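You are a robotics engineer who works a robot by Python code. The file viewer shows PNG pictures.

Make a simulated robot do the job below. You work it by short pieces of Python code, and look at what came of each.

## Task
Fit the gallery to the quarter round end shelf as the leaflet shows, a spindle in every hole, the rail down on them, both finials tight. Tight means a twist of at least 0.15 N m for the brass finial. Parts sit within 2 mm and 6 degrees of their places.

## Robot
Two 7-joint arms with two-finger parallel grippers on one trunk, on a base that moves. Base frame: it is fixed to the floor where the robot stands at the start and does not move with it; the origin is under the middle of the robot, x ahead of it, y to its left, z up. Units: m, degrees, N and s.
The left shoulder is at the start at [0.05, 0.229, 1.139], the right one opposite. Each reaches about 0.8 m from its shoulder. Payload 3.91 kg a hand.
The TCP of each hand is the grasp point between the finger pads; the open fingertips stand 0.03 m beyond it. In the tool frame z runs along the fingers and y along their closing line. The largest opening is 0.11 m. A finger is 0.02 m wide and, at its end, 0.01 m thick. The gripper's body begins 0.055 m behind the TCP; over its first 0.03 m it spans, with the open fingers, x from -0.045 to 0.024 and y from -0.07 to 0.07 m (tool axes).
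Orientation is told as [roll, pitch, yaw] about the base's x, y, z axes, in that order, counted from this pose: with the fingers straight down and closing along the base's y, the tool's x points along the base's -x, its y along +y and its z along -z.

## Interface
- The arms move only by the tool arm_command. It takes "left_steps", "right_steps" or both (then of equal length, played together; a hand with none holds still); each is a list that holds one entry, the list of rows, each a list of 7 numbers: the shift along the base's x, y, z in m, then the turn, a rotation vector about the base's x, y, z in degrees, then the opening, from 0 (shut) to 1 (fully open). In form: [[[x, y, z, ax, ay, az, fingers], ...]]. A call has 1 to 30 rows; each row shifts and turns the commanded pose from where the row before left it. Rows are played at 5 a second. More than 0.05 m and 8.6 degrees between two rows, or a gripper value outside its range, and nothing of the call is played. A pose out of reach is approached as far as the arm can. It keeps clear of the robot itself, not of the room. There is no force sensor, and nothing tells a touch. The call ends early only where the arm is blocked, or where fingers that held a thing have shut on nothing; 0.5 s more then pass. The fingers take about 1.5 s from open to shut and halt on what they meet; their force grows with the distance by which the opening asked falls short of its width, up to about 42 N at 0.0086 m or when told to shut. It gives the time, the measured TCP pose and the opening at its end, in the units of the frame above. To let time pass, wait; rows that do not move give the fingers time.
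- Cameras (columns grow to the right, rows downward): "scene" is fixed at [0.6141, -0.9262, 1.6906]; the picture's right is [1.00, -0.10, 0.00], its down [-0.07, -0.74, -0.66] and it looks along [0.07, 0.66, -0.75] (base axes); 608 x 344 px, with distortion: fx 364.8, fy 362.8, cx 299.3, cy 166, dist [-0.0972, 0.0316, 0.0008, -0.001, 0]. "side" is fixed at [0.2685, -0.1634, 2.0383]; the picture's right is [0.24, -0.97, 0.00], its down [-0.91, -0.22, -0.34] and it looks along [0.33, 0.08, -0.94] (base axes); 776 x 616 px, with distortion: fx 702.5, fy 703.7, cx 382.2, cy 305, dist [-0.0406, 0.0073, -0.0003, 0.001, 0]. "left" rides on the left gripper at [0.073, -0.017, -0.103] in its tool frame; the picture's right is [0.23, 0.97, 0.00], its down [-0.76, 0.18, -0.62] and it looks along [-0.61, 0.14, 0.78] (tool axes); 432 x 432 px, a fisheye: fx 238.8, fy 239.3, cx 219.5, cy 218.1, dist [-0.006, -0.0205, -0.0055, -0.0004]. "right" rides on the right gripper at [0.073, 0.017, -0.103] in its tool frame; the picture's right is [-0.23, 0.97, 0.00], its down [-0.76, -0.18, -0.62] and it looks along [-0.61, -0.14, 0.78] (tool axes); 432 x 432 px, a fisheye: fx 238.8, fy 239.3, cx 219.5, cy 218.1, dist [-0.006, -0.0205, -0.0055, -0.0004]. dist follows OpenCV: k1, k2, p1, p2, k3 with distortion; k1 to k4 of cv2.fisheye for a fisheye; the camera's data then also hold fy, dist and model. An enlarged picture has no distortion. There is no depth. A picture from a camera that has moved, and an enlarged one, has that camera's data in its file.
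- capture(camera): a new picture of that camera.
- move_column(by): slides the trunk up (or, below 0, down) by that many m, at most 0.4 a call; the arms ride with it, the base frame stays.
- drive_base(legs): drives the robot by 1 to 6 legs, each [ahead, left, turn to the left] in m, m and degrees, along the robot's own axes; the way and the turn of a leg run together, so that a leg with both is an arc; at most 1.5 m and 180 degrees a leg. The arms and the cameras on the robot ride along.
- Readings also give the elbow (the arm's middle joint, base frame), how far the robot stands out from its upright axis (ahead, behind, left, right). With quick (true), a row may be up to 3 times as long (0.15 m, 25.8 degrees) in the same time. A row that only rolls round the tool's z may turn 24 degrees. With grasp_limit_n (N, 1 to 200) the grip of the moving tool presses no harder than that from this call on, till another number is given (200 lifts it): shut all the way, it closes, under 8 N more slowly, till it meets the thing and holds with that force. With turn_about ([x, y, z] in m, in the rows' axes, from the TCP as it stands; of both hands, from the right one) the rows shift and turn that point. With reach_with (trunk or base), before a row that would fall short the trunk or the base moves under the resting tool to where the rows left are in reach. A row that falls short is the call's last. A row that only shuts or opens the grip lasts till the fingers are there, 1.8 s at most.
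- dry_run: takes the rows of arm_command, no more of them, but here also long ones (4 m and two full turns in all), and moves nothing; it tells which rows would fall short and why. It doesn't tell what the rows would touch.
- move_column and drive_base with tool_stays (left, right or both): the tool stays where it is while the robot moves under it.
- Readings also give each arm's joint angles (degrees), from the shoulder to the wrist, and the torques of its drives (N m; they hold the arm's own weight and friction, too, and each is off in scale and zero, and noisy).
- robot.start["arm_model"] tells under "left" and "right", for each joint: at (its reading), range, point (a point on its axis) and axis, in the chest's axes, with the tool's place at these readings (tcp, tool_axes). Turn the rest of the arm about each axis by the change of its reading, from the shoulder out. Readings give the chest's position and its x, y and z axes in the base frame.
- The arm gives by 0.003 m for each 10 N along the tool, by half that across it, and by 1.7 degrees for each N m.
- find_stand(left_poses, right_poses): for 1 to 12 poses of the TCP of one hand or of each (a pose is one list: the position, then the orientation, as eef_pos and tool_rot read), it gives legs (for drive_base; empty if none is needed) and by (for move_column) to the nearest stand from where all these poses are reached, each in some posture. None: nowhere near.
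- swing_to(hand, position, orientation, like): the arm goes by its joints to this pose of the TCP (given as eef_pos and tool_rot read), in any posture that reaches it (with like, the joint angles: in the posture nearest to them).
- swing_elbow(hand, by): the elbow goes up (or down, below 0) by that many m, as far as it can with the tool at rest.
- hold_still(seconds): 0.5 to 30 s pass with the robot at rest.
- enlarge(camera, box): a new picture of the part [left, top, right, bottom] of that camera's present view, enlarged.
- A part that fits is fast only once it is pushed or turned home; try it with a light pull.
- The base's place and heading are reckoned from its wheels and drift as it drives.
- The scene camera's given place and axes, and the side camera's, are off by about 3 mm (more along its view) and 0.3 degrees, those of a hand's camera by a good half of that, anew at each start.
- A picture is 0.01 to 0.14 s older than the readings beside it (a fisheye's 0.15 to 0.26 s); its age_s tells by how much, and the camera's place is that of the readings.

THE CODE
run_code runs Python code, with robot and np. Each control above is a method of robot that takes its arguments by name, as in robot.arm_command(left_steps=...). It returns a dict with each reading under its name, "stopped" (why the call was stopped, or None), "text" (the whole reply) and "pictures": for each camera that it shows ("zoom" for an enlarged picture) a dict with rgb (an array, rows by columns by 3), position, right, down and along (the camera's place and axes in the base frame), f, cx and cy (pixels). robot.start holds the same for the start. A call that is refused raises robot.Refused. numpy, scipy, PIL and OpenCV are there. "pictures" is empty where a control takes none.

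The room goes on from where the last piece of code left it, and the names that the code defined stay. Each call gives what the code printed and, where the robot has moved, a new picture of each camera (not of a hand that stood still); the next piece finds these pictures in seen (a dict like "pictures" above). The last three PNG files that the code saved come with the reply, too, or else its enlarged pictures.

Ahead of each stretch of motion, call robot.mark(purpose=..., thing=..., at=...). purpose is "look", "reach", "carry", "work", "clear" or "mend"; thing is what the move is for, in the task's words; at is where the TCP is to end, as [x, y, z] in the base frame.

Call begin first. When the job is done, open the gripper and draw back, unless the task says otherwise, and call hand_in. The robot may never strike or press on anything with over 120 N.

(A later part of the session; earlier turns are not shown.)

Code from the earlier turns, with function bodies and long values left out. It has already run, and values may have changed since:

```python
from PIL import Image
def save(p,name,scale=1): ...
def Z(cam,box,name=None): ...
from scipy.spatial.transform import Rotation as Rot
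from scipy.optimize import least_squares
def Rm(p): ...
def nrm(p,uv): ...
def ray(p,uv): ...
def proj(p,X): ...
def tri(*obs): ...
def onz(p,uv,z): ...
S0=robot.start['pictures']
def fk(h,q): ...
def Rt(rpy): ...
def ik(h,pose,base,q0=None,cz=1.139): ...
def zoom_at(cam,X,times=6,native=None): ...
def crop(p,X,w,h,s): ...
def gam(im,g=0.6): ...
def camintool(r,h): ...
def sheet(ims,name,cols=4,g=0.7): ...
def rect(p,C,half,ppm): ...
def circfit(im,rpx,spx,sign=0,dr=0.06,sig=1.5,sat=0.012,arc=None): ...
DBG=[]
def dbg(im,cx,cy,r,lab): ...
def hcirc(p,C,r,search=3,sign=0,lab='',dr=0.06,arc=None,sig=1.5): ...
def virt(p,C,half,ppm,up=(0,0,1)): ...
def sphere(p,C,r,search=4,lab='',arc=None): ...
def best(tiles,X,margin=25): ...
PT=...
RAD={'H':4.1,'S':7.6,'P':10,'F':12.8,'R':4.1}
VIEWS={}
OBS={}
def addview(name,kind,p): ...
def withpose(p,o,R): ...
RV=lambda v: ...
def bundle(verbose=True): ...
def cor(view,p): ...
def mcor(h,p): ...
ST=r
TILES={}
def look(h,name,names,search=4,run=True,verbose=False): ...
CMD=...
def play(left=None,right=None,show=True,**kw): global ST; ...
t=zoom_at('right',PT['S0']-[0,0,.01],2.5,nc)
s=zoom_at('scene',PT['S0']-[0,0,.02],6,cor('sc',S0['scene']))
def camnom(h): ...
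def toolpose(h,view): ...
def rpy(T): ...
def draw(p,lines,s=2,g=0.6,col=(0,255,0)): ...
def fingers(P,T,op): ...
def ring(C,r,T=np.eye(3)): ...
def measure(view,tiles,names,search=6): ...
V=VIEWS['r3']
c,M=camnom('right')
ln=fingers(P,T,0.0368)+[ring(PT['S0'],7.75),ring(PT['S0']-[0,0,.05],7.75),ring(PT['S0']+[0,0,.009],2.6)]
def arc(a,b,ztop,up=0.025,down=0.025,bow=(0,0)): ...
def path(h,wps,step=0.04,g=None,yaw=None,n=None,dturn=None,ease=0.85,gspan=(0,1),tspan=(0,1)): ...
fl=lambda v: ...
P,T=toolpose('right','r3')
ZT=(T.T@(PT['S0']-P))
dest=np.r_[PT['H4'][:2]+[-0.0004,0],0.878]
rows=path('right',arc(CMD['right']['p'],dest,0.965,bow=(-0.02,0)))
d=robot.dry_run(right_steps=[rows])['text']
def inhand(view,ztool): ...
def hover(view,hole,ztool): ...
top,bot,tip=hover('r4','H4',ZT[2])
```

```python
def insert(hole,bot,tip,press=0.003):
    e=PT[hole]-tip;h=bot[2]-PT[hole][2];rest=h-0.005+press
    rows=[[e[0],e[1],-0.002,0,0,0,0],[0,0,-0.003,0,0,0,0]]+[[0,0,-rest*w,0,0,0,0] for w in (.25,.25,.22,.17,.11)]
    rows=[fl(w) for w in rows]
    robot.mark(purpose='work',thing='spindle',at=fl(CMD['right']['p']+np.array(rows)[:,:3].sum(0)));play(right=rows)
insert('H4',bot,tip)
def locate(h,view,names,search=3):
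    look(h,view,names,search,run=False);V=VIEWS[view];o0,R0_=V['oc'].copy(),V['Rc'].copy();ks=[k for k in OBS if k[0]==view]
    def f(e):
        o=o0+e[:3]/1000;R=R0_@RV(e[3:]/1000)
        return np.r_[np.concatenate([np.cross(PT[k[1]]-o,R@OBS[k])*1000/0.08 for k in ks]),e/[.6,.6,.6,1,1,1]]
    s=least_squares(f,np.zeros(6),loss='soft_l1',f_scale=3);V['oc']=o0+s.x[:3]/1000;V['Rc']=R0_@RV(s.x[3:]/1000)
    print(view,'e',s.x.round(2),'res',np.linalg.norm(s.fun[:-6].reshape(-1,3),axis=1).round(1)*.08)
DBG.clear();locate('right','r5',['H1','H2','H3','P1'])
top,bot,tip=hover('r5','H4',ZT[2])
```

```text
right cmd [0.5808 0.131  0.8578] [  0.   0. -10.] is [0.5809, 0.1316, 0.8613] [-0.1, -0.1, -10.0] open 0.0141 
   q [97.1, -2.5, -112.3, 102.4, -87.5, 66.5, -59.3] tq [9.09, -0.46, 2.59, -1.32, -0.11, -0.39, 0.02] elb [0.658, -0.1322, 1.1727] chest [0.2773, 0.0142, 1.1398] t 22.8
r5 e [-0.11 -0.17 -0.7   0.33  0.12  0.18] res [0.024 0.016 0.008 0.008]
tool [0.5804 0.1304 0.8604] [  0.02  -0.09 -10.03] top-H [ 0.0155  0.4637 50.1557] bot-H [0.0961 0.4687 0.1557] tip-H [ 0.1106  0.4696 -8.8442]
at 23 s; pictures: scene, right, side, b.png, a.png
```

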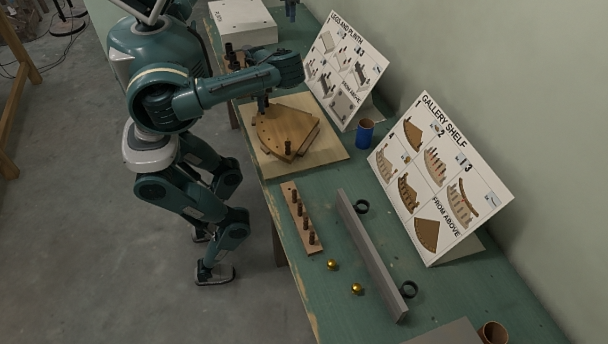

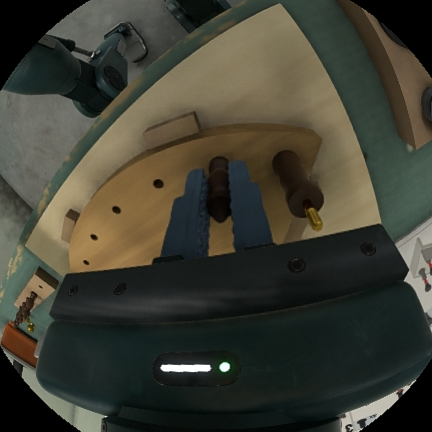

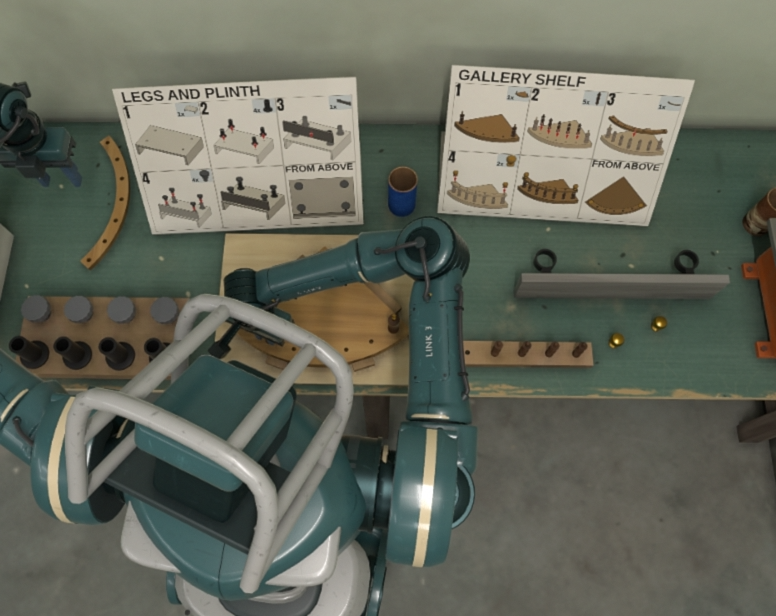

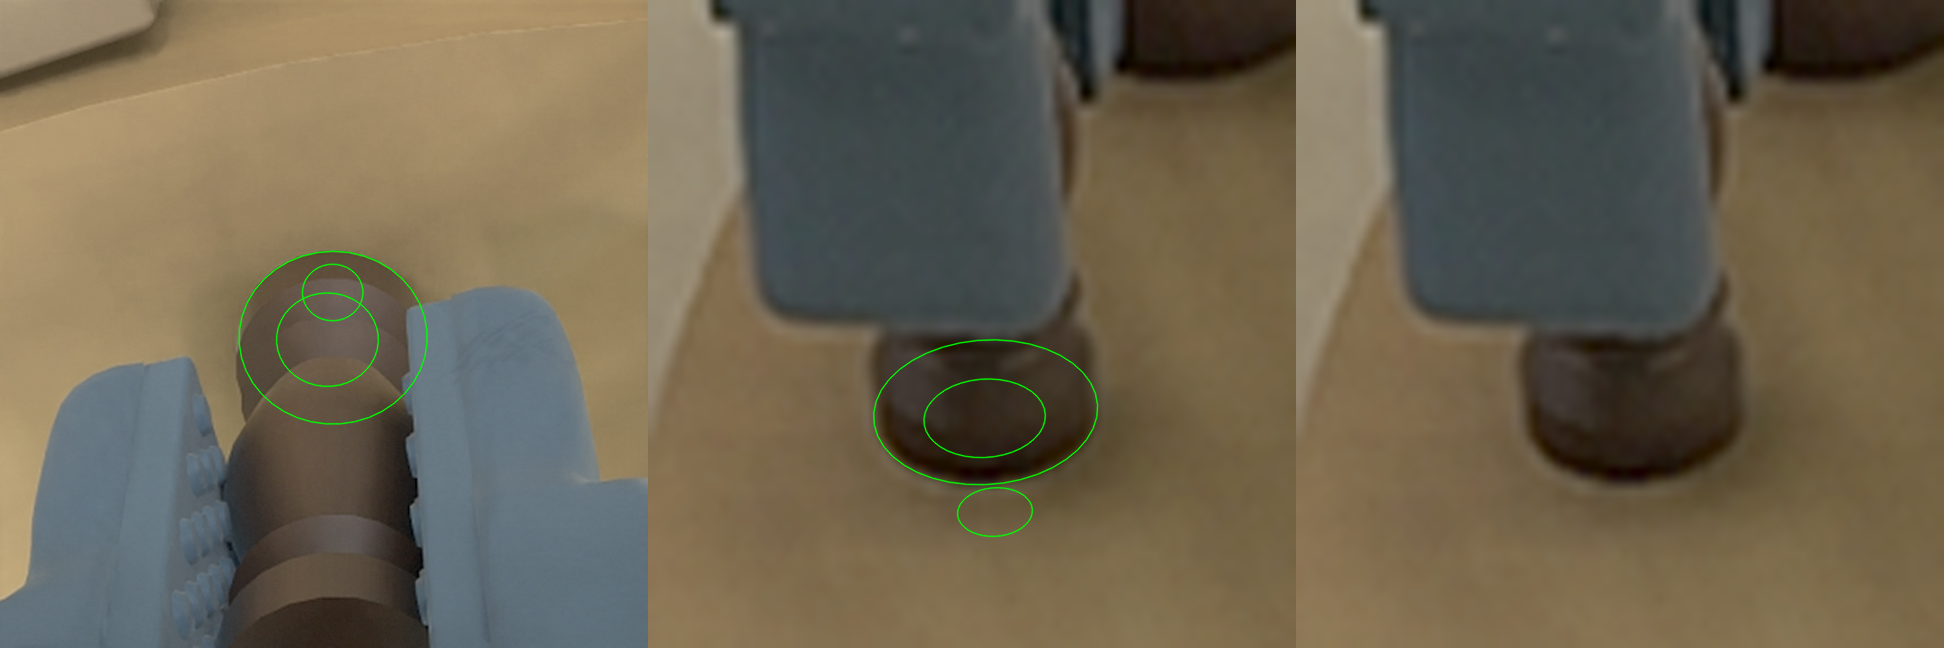

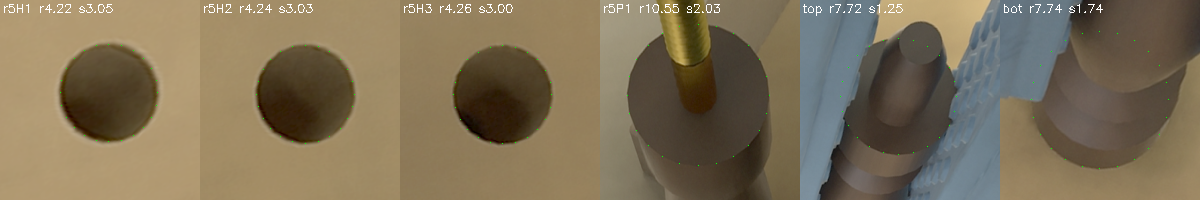

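```python
robot.mark(purpose='work',thing='spindle',at=fl(CMD['right']['p']+[0,-0.0004,0.004]))
play(right=[[0,-0.0002,0.0025,0,0,0,0],[0,-0.0002,0.0015,0,0,0,0]])
DBG.clear();locate('right','r6',['H1','H2','H3','P1'])
top,bot,tip=hover('r6','H4',ZT[2])
```

```text
right cmd [0.5808 0.1306 0.8618] [  0.   0. -10.] is [0.5809, 0.1316, 0.8614] [-0.2, 0.0, -10.0] open 0.0141 
   q [97.2, -2.5, -112.3, 102.4, -87.4, 66.5, -59.3] tq [12.22, 1.51, 4.94, -0.38, 0.1, -0.08, -0.04] elb [0.658, -0.1322, 1.1727] chest [0.2777, 0.0145, 1.1394] t 23.4
r6 e [-0.18 -0.06 -0.73  0.22  0.16 -0.12] res [0.008 0.008 0.016 0.008]
tool [0.5804 0.1305 0.8605] [ -0.04  -0.01 -10.  ] top-H [ 0.0179  0.5387 50.2406] bot-H [0.021  0.5103 0.2406] tip-H [ 0.0215  0.5051 -8.7594]
at 23 s; pictures: scene, side, b.png, a.png
```

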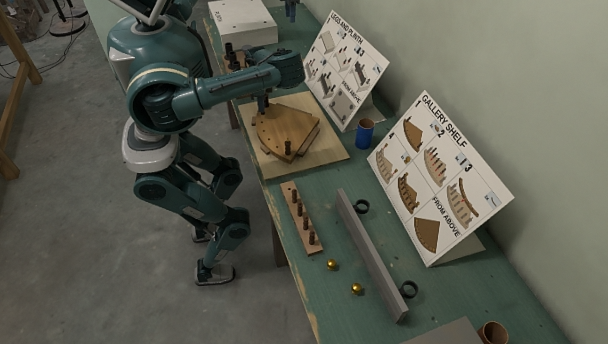

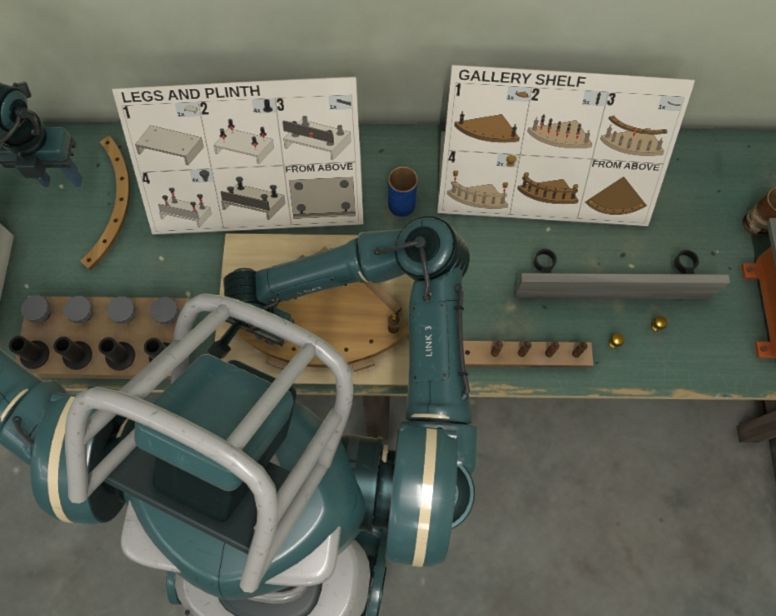

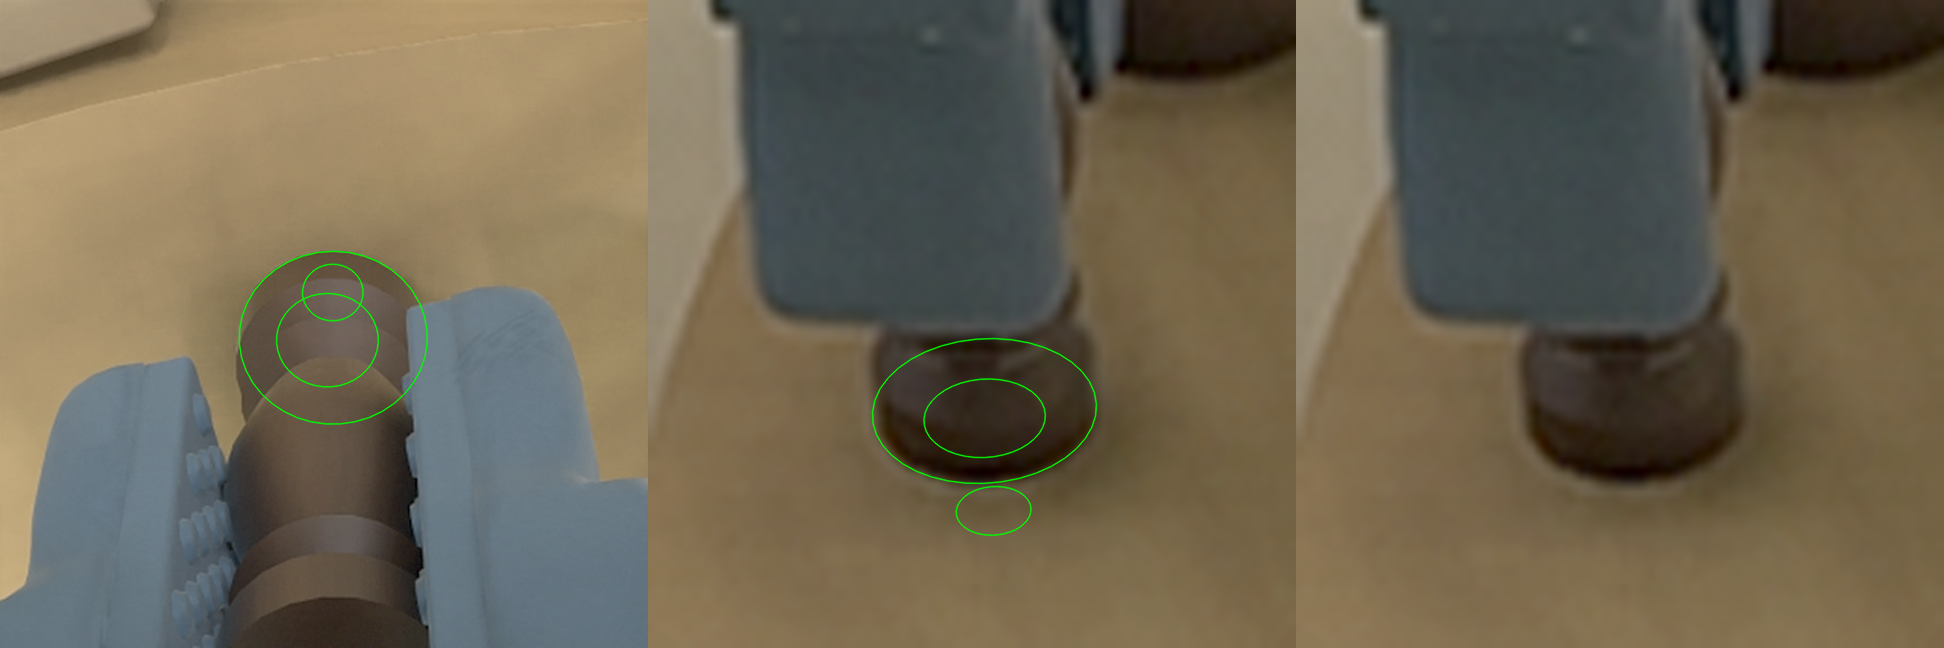

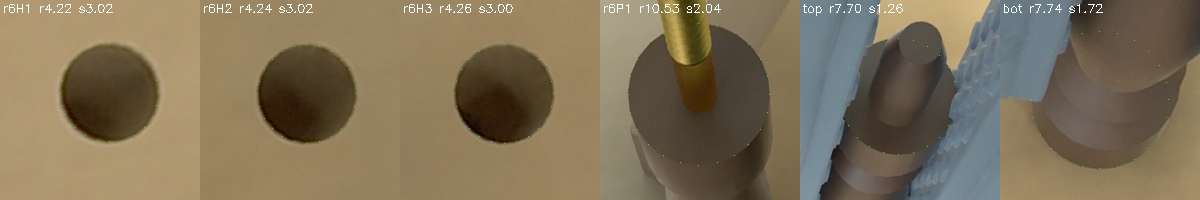

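```python
play(right=[[0,0,0.0015,0,0,0,0]])
DBG.clear();locate('right','r7',['H1','H2','H3','P1'])
top,bot,tip=hover('r7','H4',ZT[2])
```

```text
right cmd [0.5808 0.1306 0.8633] [  0.   0. -10.] is [0.5811, 0.1306, 0.8626] [-0.1, 0.1, -10.2] open 0.0141 
   q [97.2, -2.4, -112.1, 102.5, -87.3, 66.6, -59.4] tq [12.74, 1.61, 5.0, -0.43, 0.05, -0.08, -0.04] elb [0.6589, -0.1345, 1.1692] chest [0.2777, 0.0145, 1.1395] t 23.8
r7 e [-1.36  0.03 -1.56 -0.11 -0.15 -1.43] res [0.032 0.032 0.016 0.08 ]
tool [0.5806 0.1303 0.8606] [ -0.02   0.22 -10.  ] top-H [ 0.1058  0.4355 50.3154] bot-H [-0.0427  0.4876  0.3158] tip-H [-0.0695  0.497  -8.6841]
at 24 s; pictures: scene, side, b.png, a.png
```

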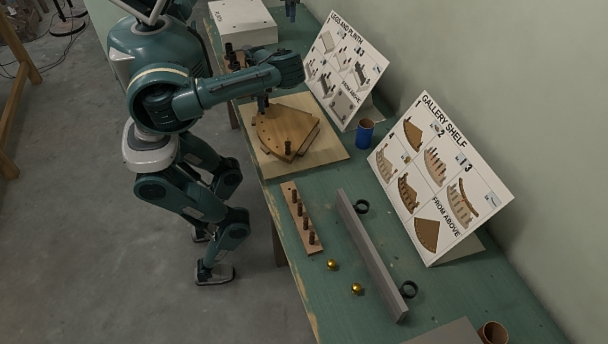

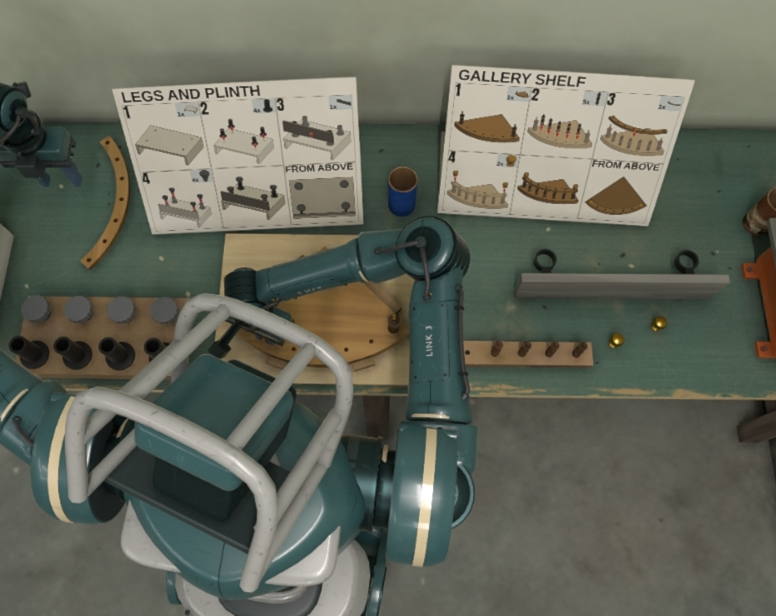

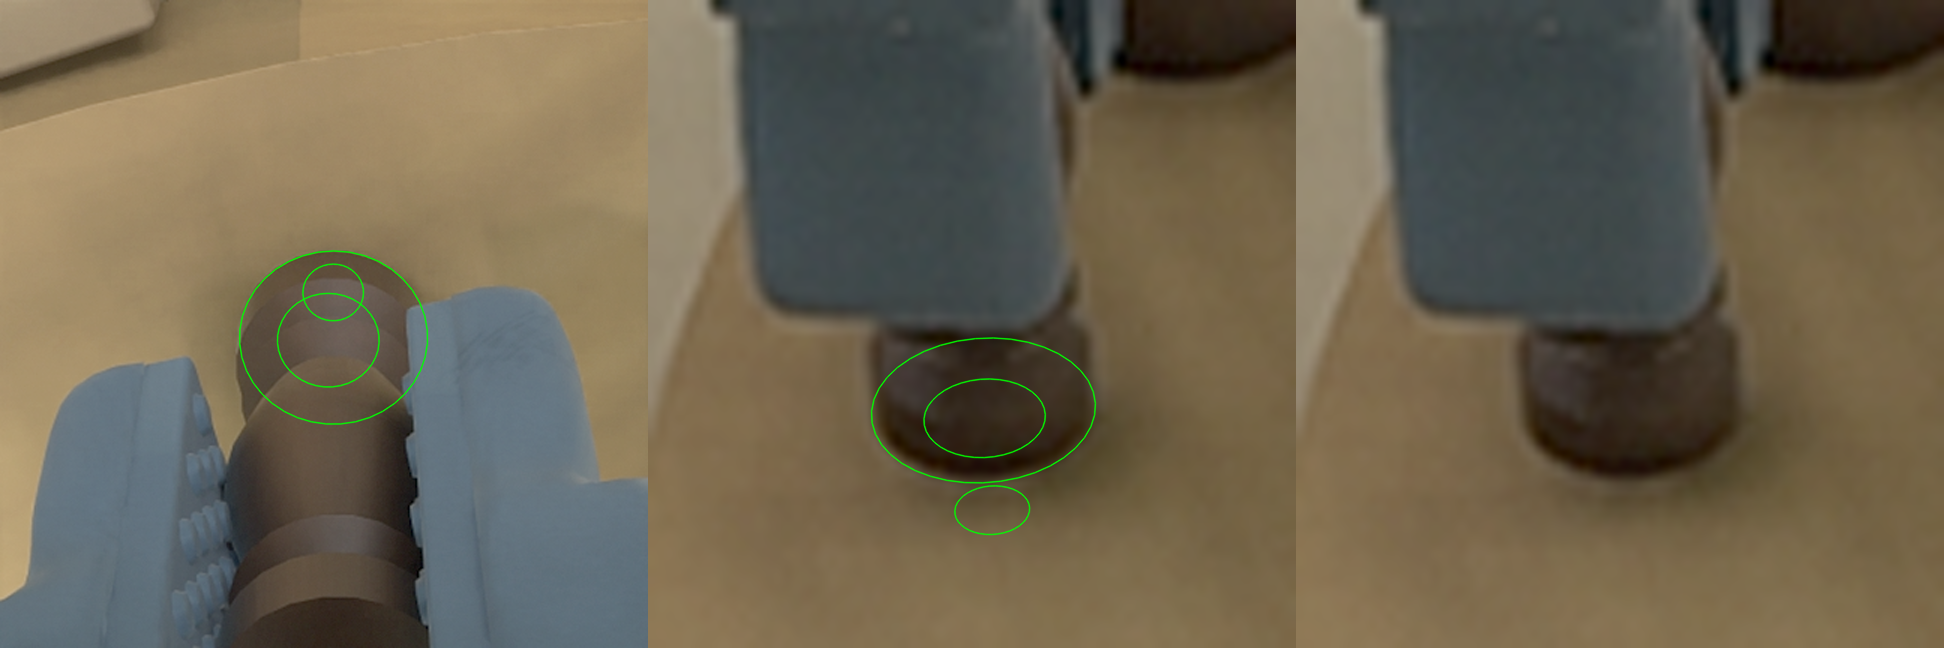

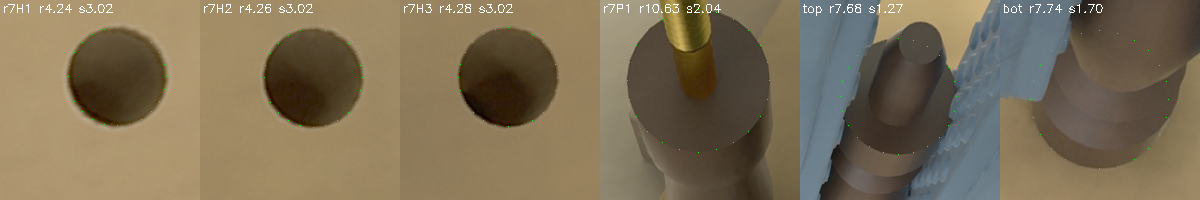

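```python
for v in ('r5','r6','r7'):
    for k in [k for k in OBS if k[0]==v]:del OBS[k]
def release_and_reach(sp,ease=-0.002):
    dest=np.r_[PT[sp][:2]+[0.0005,0.0008],0.849]
    robot.mark(purpose='clear',thing='spindle',at=fl(CMD['right']['p']+[0,0,0.045]))
    play(right=[[0,0,ease,0,0,0,0],[0,0,0,0,0,0,0.25]],show=False)
    robot.mark(purpose='reach',thing='spindle',at=fl(dest))
    rows=path('right',arc(CMD['right']['p'],dest,0.975,up=0.05,down=0.055,bow=(-0.015,0)),g=0.3,gspan=(.35,.6));play(right=rows)
def pregrasp(view,sp):
    global ZT
    DBG.clear();locate('right',view,[sp]);P,T=toolpose('right',view);ZT=T.T@(PT[sp]-P);print('tool',P,rpy(T),'spindle in tool',ZT*1000)
release_and_reach('S1');pregrasp('r8','S1')
t=cor('r8',zoom_at('right',PT['S1']-[0,0,.01],2.5,cor('r8',TILES['r8']['native'])))
s=zoom_at('scene',PT['H3'],5,cor('sc',S0['scene']));sheet([t,s],'a.png')
```

```text
right cmd [ 0.6628 -0.2739  0.849 ] [  0.   0. -10.] is [0.663, -0.2748, 0.8486] [-0.2, -0.1, -10.0] open 0.0329 
   q [101.0, 77.1, -123.0, 122.7, -100.5, 70.2, -115.5] tq [7.36, -1.67, 4.25, 0.61, 0.0, -0.08, -0.05] elb [0.4834, -0.4864, 1.143] chest [0.2787, 0.0145, 1.1386] t 29.1
r8 e [ 0.75 -0.39  0.58 -0.34 -0.03 -0.  ] res [0.016]
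tool [ 0.6638 -0.2753  0.8502] [-0.25 -0.04 -9.91] spindle in tool [1.6319 0.3354 1.596 ]
at 29 s; pictures: scene, right, side, a.png
```

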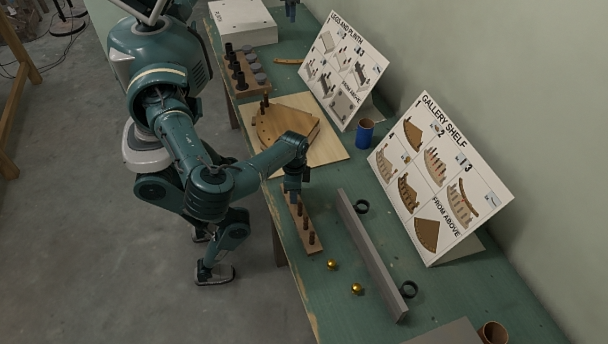

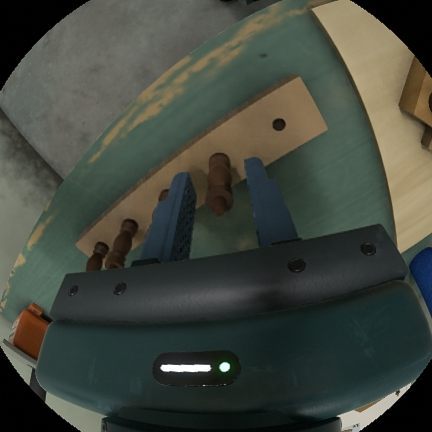

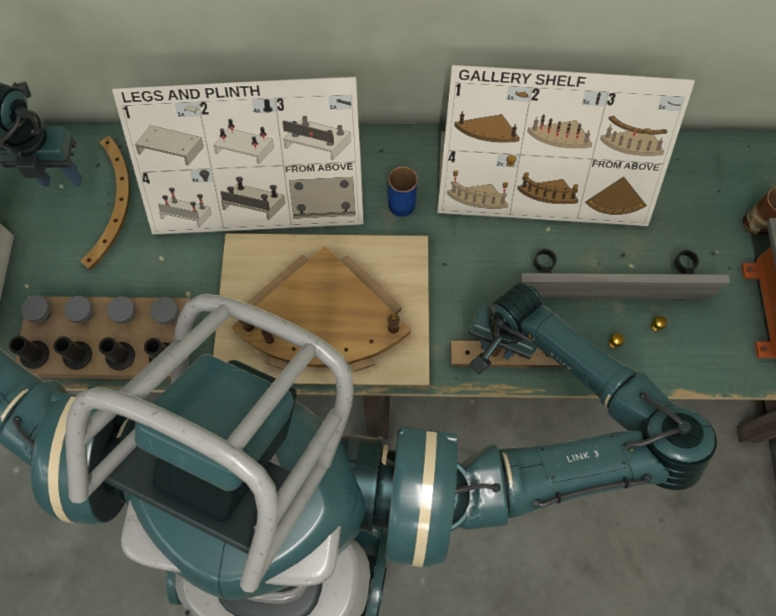

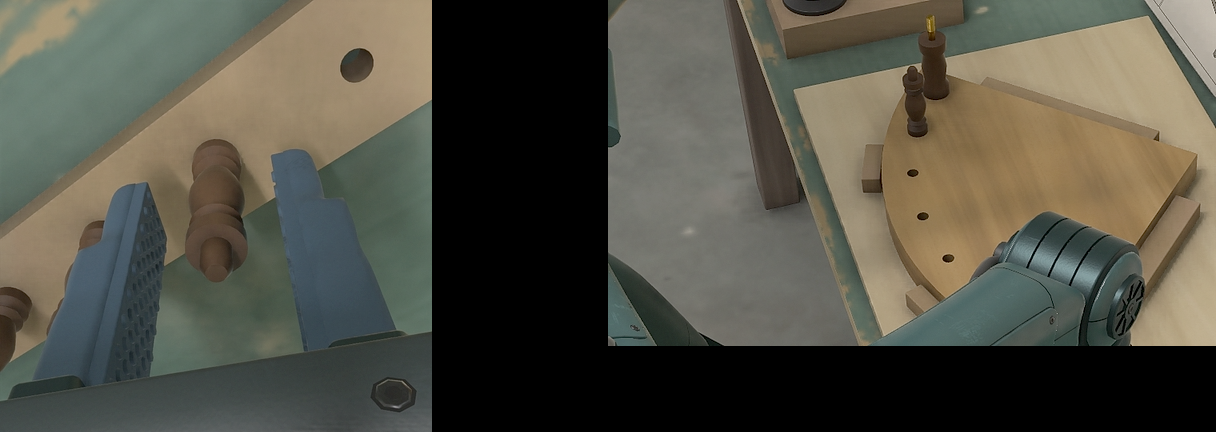

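```python
RAD['K']=4.4
for i in range(5):PT[f'K{i}']=PT[f'S{i}']-[0,0,0.05]
def drop(v):
    for k in [k for k in OBS if k[0]==v]:del OBS[k]
def pregrasp(view,i):
    global ZT
    sp=f'S{i}';DBG.clear();drop(view);locate('right',view,[sp]+[f'K{j}' for j in range(max(0,i-2),i)]);P,T=toolpose('right',view);ZT=T.T@(PT[sp]-P);print('tool',P,rpy(T),'spindle in tool',ZT*1000);sheet(DBG,'c.png',8,1)
def shelfcheck(names):
    for n in names:
        s=cor('sc',zoom_at('scene',PT[n],6,cor('sc',S0['scene'])));X,r,sc=hcirc(s,PT[n],4.15,3,1)
        V=VIEWS['sc'];d=V['Rc']@OBS[('sc',n)];X0=V['oc']+d*(PT[n][2]-V['oc'][2])/d[2];print(n,'moved',((X-X0)*1000).round(2),round(sc,1))
shelfcheck(['H1','H2','H3'])
pregrasp('r8',1)
def carry(hole):
    play(right=[[0,0,0,0,0,0,0.0]],show=False)
    dest=np.r_[PT[hole][:2]+[ZT[0]-0.0005,0.0002],0.876]
    rows=path('right',arc(CMD['right']['p'],dest,0.965,bow=(-0.025,0)))
    robot.mark(purpose='carry',thing='spindle',at=fl([*dest[:2],0.862]));play(right=rows)
if abs(ZT[1])<0.0015 and abs(ZT[0])<0.003:
    carry('H3');DBG.clear();locate('right','r9',['H0','H1','H2']);top,bot,tip=hover('r9','H3',ZT[2])
```

```text
H1 moved [0.08 0.04 0.  ] 2.9
H2 moved [-0.13  0.01  0.  ] 2.7
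H3 moved [-0.06  0.1   0.  ] 2.5
r8 e [ 0.04 -0.08  1.72 -0.04  0.21  0.15] res [0.056 0.048]
tool [ 0.6631 -0.2749  0.8513] [-0.24 -0.03 -9.91] spindle in tool [0.8555 0.1237 2.7156]
right cmd [0.5761 0.0826 0.876 ] [  0.   0. -10.] is [0.5757, 0.0824, 0.876] [-0.1, -0.1, -10.0] open 0.0139 
   q [98.8, 6.3, -111.5, 113.2, -89.7, 67.9, -57.2] tq [11.64, 1.07, 4.49, -0.68, -0.03, -0.09, 0.03] elb [0.6689, -0.1838, 1.1786] chest [0.2791, 0.0152, 1.1397] t 33.8
r9 e [-0.45 -0.58  0.76 -0.4  -0.54 -0.36] res [0.04  0.024 0.016]
tool [0.5761 0.0822 0.876 ] [-0.11 -0.01 -9.93] top-H [ 1.9147 -1.0587 61.9526] bot-H [ 0.9162 -0.7045 11.9527] tip-H [ 0.7365 -0.6407  2.9528]
at 34 s; pictures: scene, right, side, c.png, b.png, a.png
```

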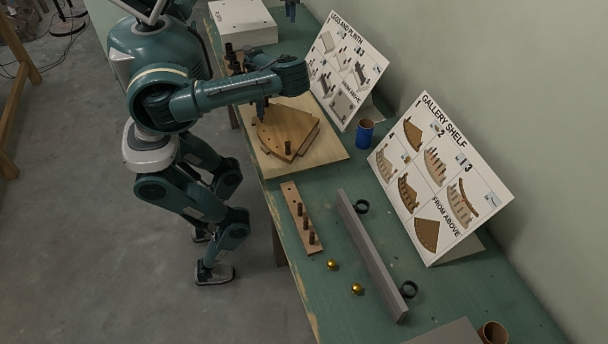

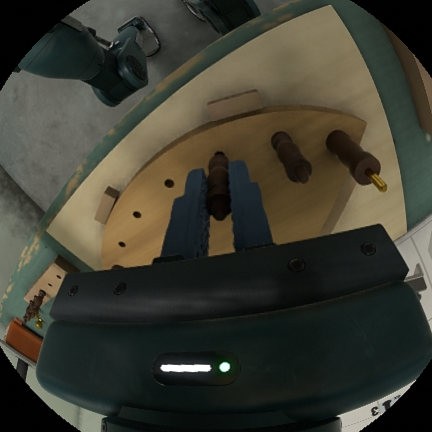

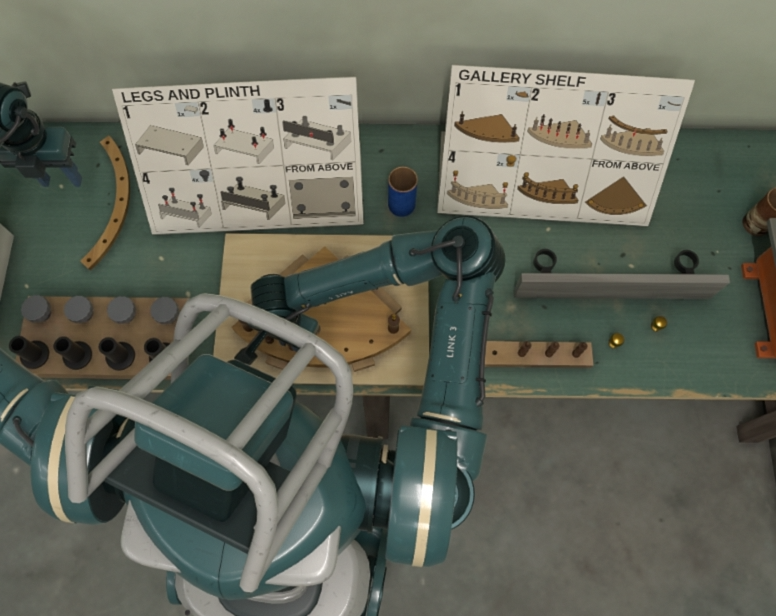

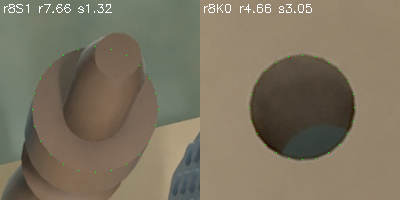

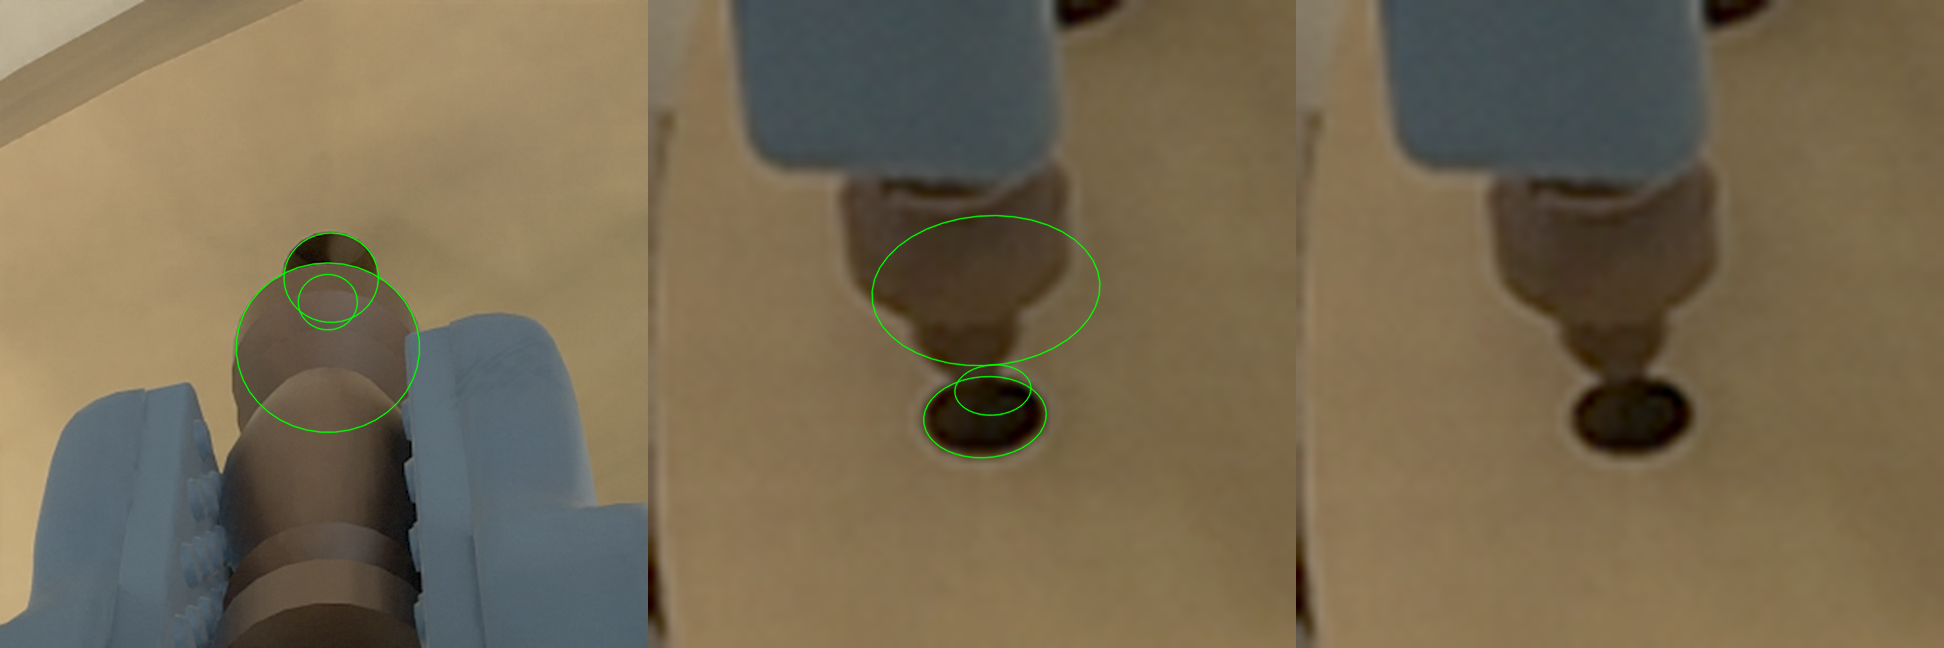

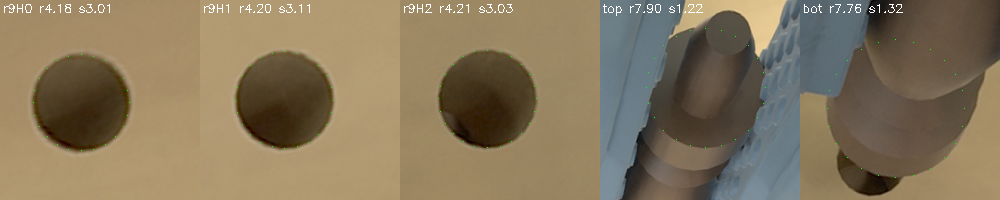

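```python
def scene_collar(s,bot,search=4):
    d=s['position']-bot;a=np.degrees(np.arctan2(-d[0],-d[1]))
    return hcirc(s,bot,7.65,search,1,'sc',dr=0.001,arc=(a-95,a+95))
def hover(view,hole,ztool=-0.001,usescene=True):
    top,bot,t1,t2,P,T=inhand(view,ztool)
    s=cor('sc',zoom_at('scene',PT[hole],6,cor('sc',S0['scene'])))
    if usescene:
        X,r,sc=scene_collar(s,bot);B,e=tri((s,proj(s,X)),(t2,proj(t2,bot)));print('scene score',round(sc,2),'miss',e,'dz',(B-bot)[2]*1000)
        if sc>1.0 and e[0]<0.4:
            ztool-=(B-bot)[2];del DBG[-3:-1];top,bot,t1,t2,P,T=inhand(view,ztool)
    ax=(bot-top)/0.05;tip=bot+ax*0.0095
    print('ztool',ztool,'tool',P,rpy(T),'\ntop-H',(top-PT[hole])*1000,'bot-H',(bot-PT[hole])*1000,'tip-H',(tip-PT[hole])*1000)
    ln=[ring(bot,7.75),ring(tip,2.6),ring(PT[hole],4.2)]
    q=crop(s,PT[hole]+[0,0,.008],72,72,1)
    sheet([draw(t2,ln,1),draw(q,ln,6),draw(q,[],6)],'b.png',3,1);sheet(DBG,'a.png',8,1)
    return top,bot,tip,ztool
DBG.clear();top,bot,tip,zt=hover('r9','H3')
def moved(names):
    out={}
    for n in names:
        ob=[]
        for cam,v in(('scene','sc'),('side','si')):
            s=cor(v,zoom_at(cam,PT[n],6,cor(v,S0[cam])));X,r,sc=hcirc(s,PT[n],RAD[n[0]],4,1 if n[0] in 'HKR' else 0,v+n);print(n,cam,'moved',((X-PT[n])*1000).round(2),round(sc,1));out[n,v]=(X,sc)
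    return out
RAD['K']=4.75
DBG.clear();m=moved(['K0','K1','S2','S3','S4']);sheet(DBG,'c.png',10,1)
```

```text
scene score 1.4 miss [np.float64(0.15), np.float64(0.15)] dz -0.2852011853647918
ztool -0.0007147988146352082 tool [0.5761 0.0822 0.876 ] [-0.11 -0.01 -9.93] 
top-H [-0.2562 -0.097  65.383 ] bot-H [-0.3106 -0.1229 15.3831] tip-H [-0.3209 -0.1278  5.8831]
K0 scene moved [0.25 0.15 0.  ] 2.9
K0 side moved [ 0.11 -1.44  0.  ] 0.4
K1 scene moved [0.16 0.22 0.  ] 2.8
K1 side moved [ 0.17 -0.    0.  ] 2.7
S2 scene moved [0.05 0.06 0.  ] 1.8
S2 side moved [0.04 0.08 0.  ] 1.4
S3 scene moved [-0.03  0.21  0.  ] 1.8
S3 side moved [ 0.02 -0.02  0.  ] 1.4
S4 scene moved [-0.02  0.21  0.  ] 1.9
S4 side moved [0.03 0.03 0.  ] 1.5
at 34 s; pictures: b.png, a.png, c.png
```

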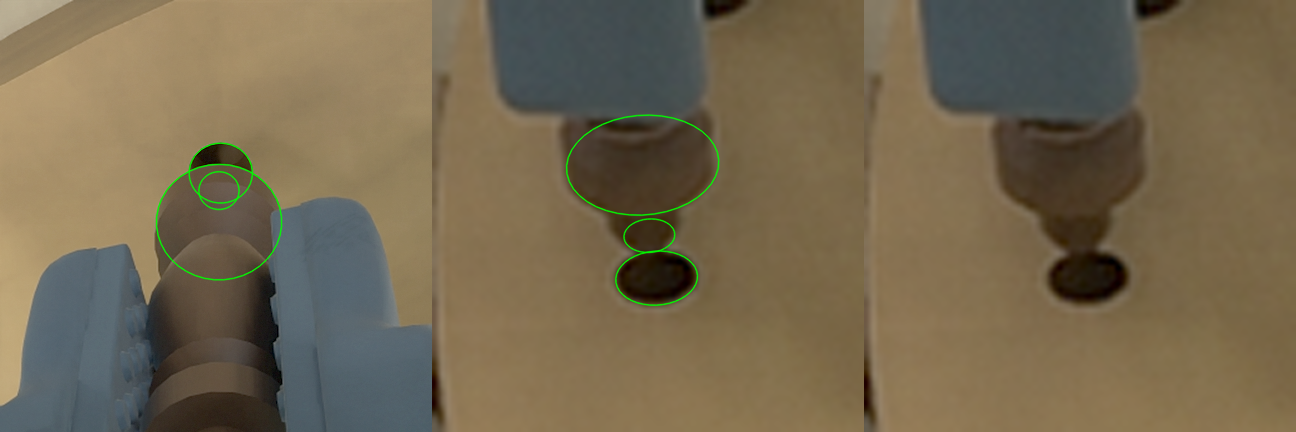

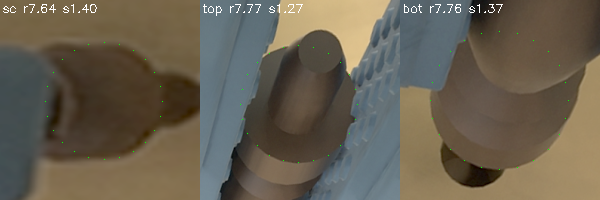

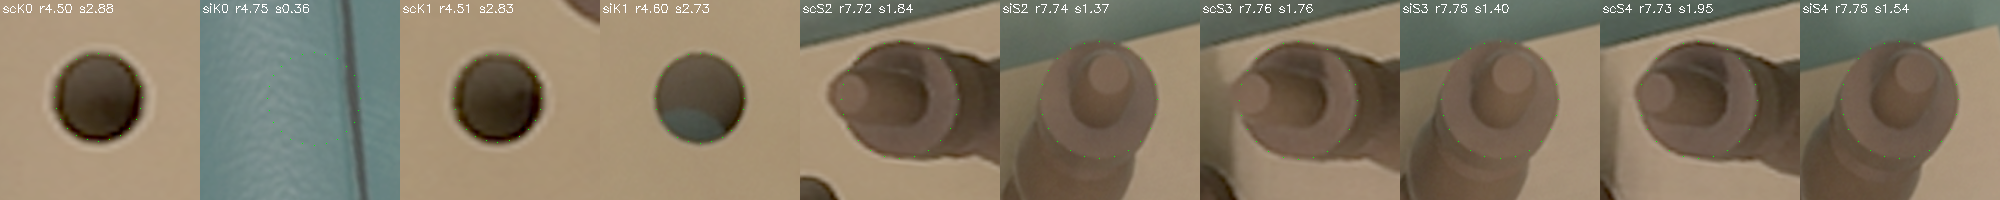

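```python
RAD['K']=4.65
def insert(hole,bot,tip,press=0.003,pull=0.0048):
    e=PT[hole]-tip;h=bot[2]-PT[hole][2];rest=h-0.005+press
    rows=[[e[0],e[1],-0.002,0,0,0,0],[0,0,-0.003,0,0,0,0]]+[[0,0,-rest*w,0,0,0,0] for w in (.27,.27,.22,.15,.09)]
    rows=[fl(w) for w in rows]
    robot.mark(purpose='work',thing='spindle',at=fl(CMD['right']['p']+np.array(rows)[:,:3].sum(0)));play(right=rows)
def pull(d=0.005): play(right=[[0,0,d*.6,0,0,0,0],[0,0,d*.4,0,0,0,0]])
drop('r8')
insert('H3',bot,tip)
DBG.clear();locate('right','r10',['H0','H1','H2','P1']);top,bot,tip,_=hover('r10','H3',zt,False)
if abs(bot[2]-PT['H3'][2])<0.0008:
    pull();DBG.clear();locate('right','r11',['H0','H1','H2','P1']);top,bot,tip,_=hover('r11','H3',zt,False);drop('r11')
drop('r10')
```

```text
right cmd [0.5765 0.0828 0.8576] [  0.   0. -10.] is [0.5772, 0.0819, 0.8611] [-0.2, -0.2, -10.0] open 0.0139 
   q [97.1, 5.8, -113.0, 112.2, -91.7, 66.9, -57.0] tq [10.18, -0.29, 3.13, -1.01, -0.08, -0.17, -0.01] elb [0.6656, -0.1769, 1.1712] chest [0.2787, 0.015, 1.1398] t 35.4
r10 e [-0.88 -0.84 -2.75  0.53  0.04 -0.75] res [0.056 0.008 0.04  0.024]
ztool -0.0007147988146352082 tool [0.577  0.0821 0.8601] [-0.17 -0.05 -9.99] 
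top-H [ 0.5972 -0.1546 49.4397] bot-H [ 0.6256 -0.1566 -0.5601] tip-H [  0.631  -0.157 -10.06 ]
right cmd [0.5765 0.0828 0.8626] [  0.   0. -10.] is [0.5771, 0.0822, 0.8624] [-0.2, -0.1, -10.0] open 0.0139 
   q [97.3, 5.8, -112.9, 112.3, -91.5, 67.0, -57.0] tq [12.57, 1.36, 4.67, 0.08, 0.0, 0.03, -0.01] elb [0.6656, -0.1769, 1.1712] chest [0.2791, 0.0152, 1.1395] t 36.1
r11 e [ 0.18 -0.15 -1.42  0.47  0.47 -0.1 ] res [0.04  0.016 0.04  0.016]
ztool -0.0007147988146352082 tool [0.577  0.0821 0.8601] [-0.23 -0.03 -9.97] 
top-H [ 0.6272 -0.0302 49.4674] bot-H [ 0.6157 -0.2    -0.5322] tip-H [  0.6136  -0.2323 -10.0321]
at 36 s; pictures: scene, right, side, b.png, a.png
```

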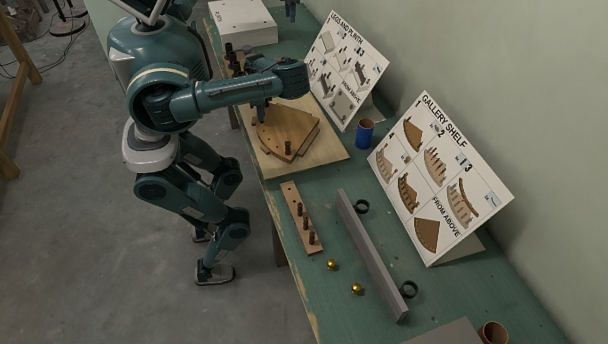

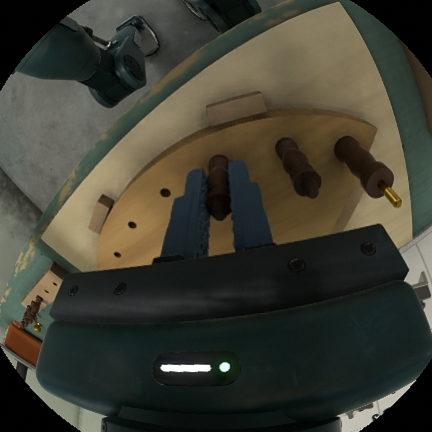

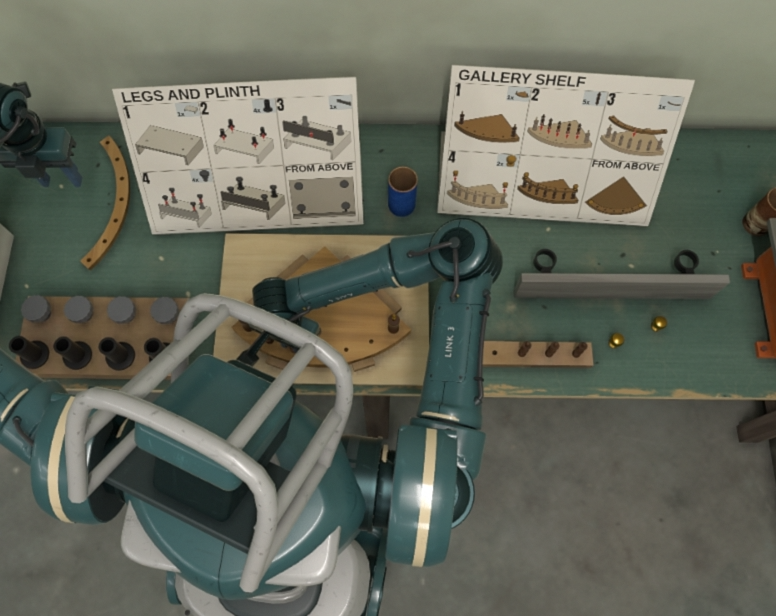

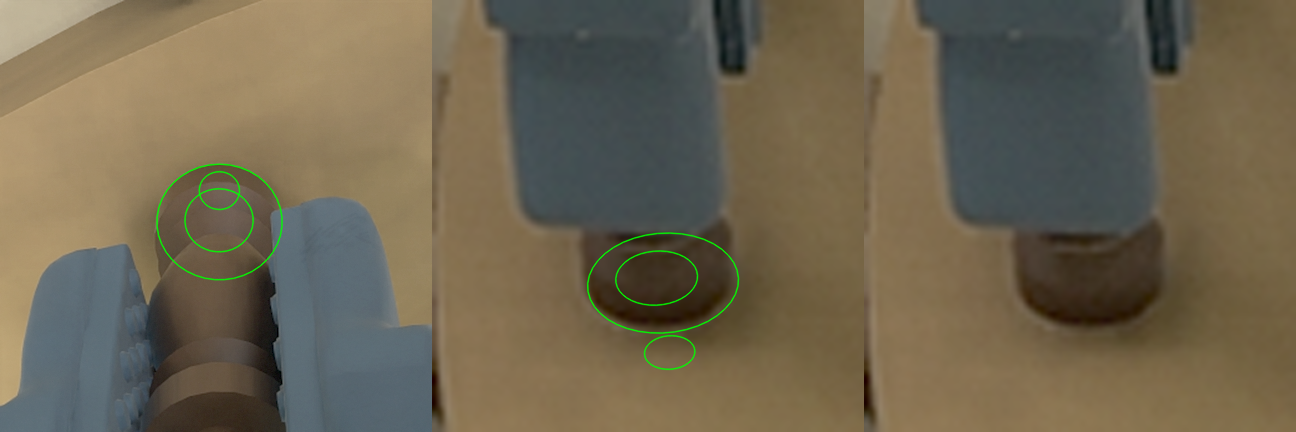

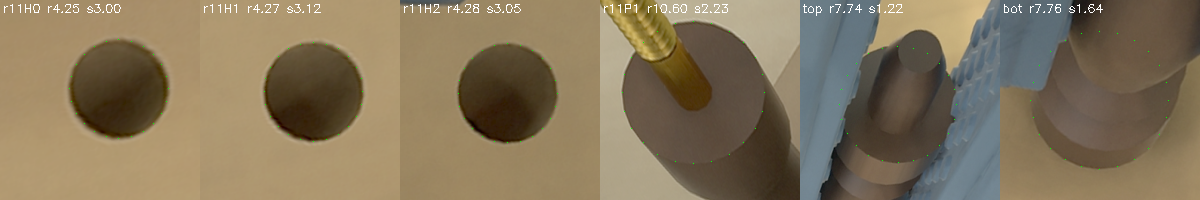

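```python
def carry(hole):
    play(right=[[0,0,0,0,0,0,0.0]],show=False)
    assert 0.012<ST['right_opening']<0.017,ST['right_opening']
    dest=np.r_[PT[hole][:2]+[0.0003,0.0003],0.876]
    rows=path('right',arc(CMD['right']['p'],dest,0.97,up=0.03,down=0.03,bow=(-0.03,0)))
    robot.mark(purpose='carry',thing='spindle',at=fl([*dest[:2],0.861]));play(right=rows)
def ok(h,tol=0.0025): return ST['stopped'] is None and np.linalg.norm(np.array(ST[h+'_eef_pos'])-CMD[h]['p'])<tol
release_and_reach('S2',-0.0015)
if ok('right'):
    carry('H2');DBG.clear();locate('right','r12',['H0','H1','P1']);top,bot,tip,zt=hover('r12','H2',-0.0012)
```

```text
right cmd [ 0.6743 -0.3225  0.849 ] [  0.   0. -10.] is [0.6758, -0.3235, 0.8486] [0.1, 0.0, -9.9] open 0.0343 
   q [98.6, 83.2, -119.0, 117.1, -98.6, 71.3, -127.3] tq [6.73, -2.34, 4.55, 0.42, 0.0, -0.08, -0.03] elb [0.4517, -0.5045, 1.1374] chest [0.279, 0.0152, 1.1395] t 41.5
right cmd [0.5819 0.0351 0.876 ] [  0.   0. -10.] is [0.5814, 0.0351, 0.8749] [0.1, 0.0, -9.9] open 0.0142 
   q [98.8, 15.5, -113.0, 120.5, -93.1, 67.8, -58.5] tq [11.56, -0.05, 4.32, 0.27, -0.04, -0.1, 0.03] elb [0.6635, -0.2303, 1.1797] chest [0.2791, 0.0152, 1.1399] t 46.3
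r12 e [-0.32 -1.25 -1.47 -0.59 -0.8  -1.47] res [0.048 0.056 0.064]
scene score 1.37 miss [np.float64(0.19), np.float64(0.19)] dz -0.3081067174834917
ztool -0.0008918932825165082 tool [0.5821 0.0345 0.8741] [ 0.16  0.12 -9.89] 
top-H [-0.933   0.206  63.6836] bot-H [-0.8557  0.1849 13.6839] tip-H [-0.841   0.1809  4.184 ]
at 46 s; pictures: scene, right, side, b.png, a.png
```

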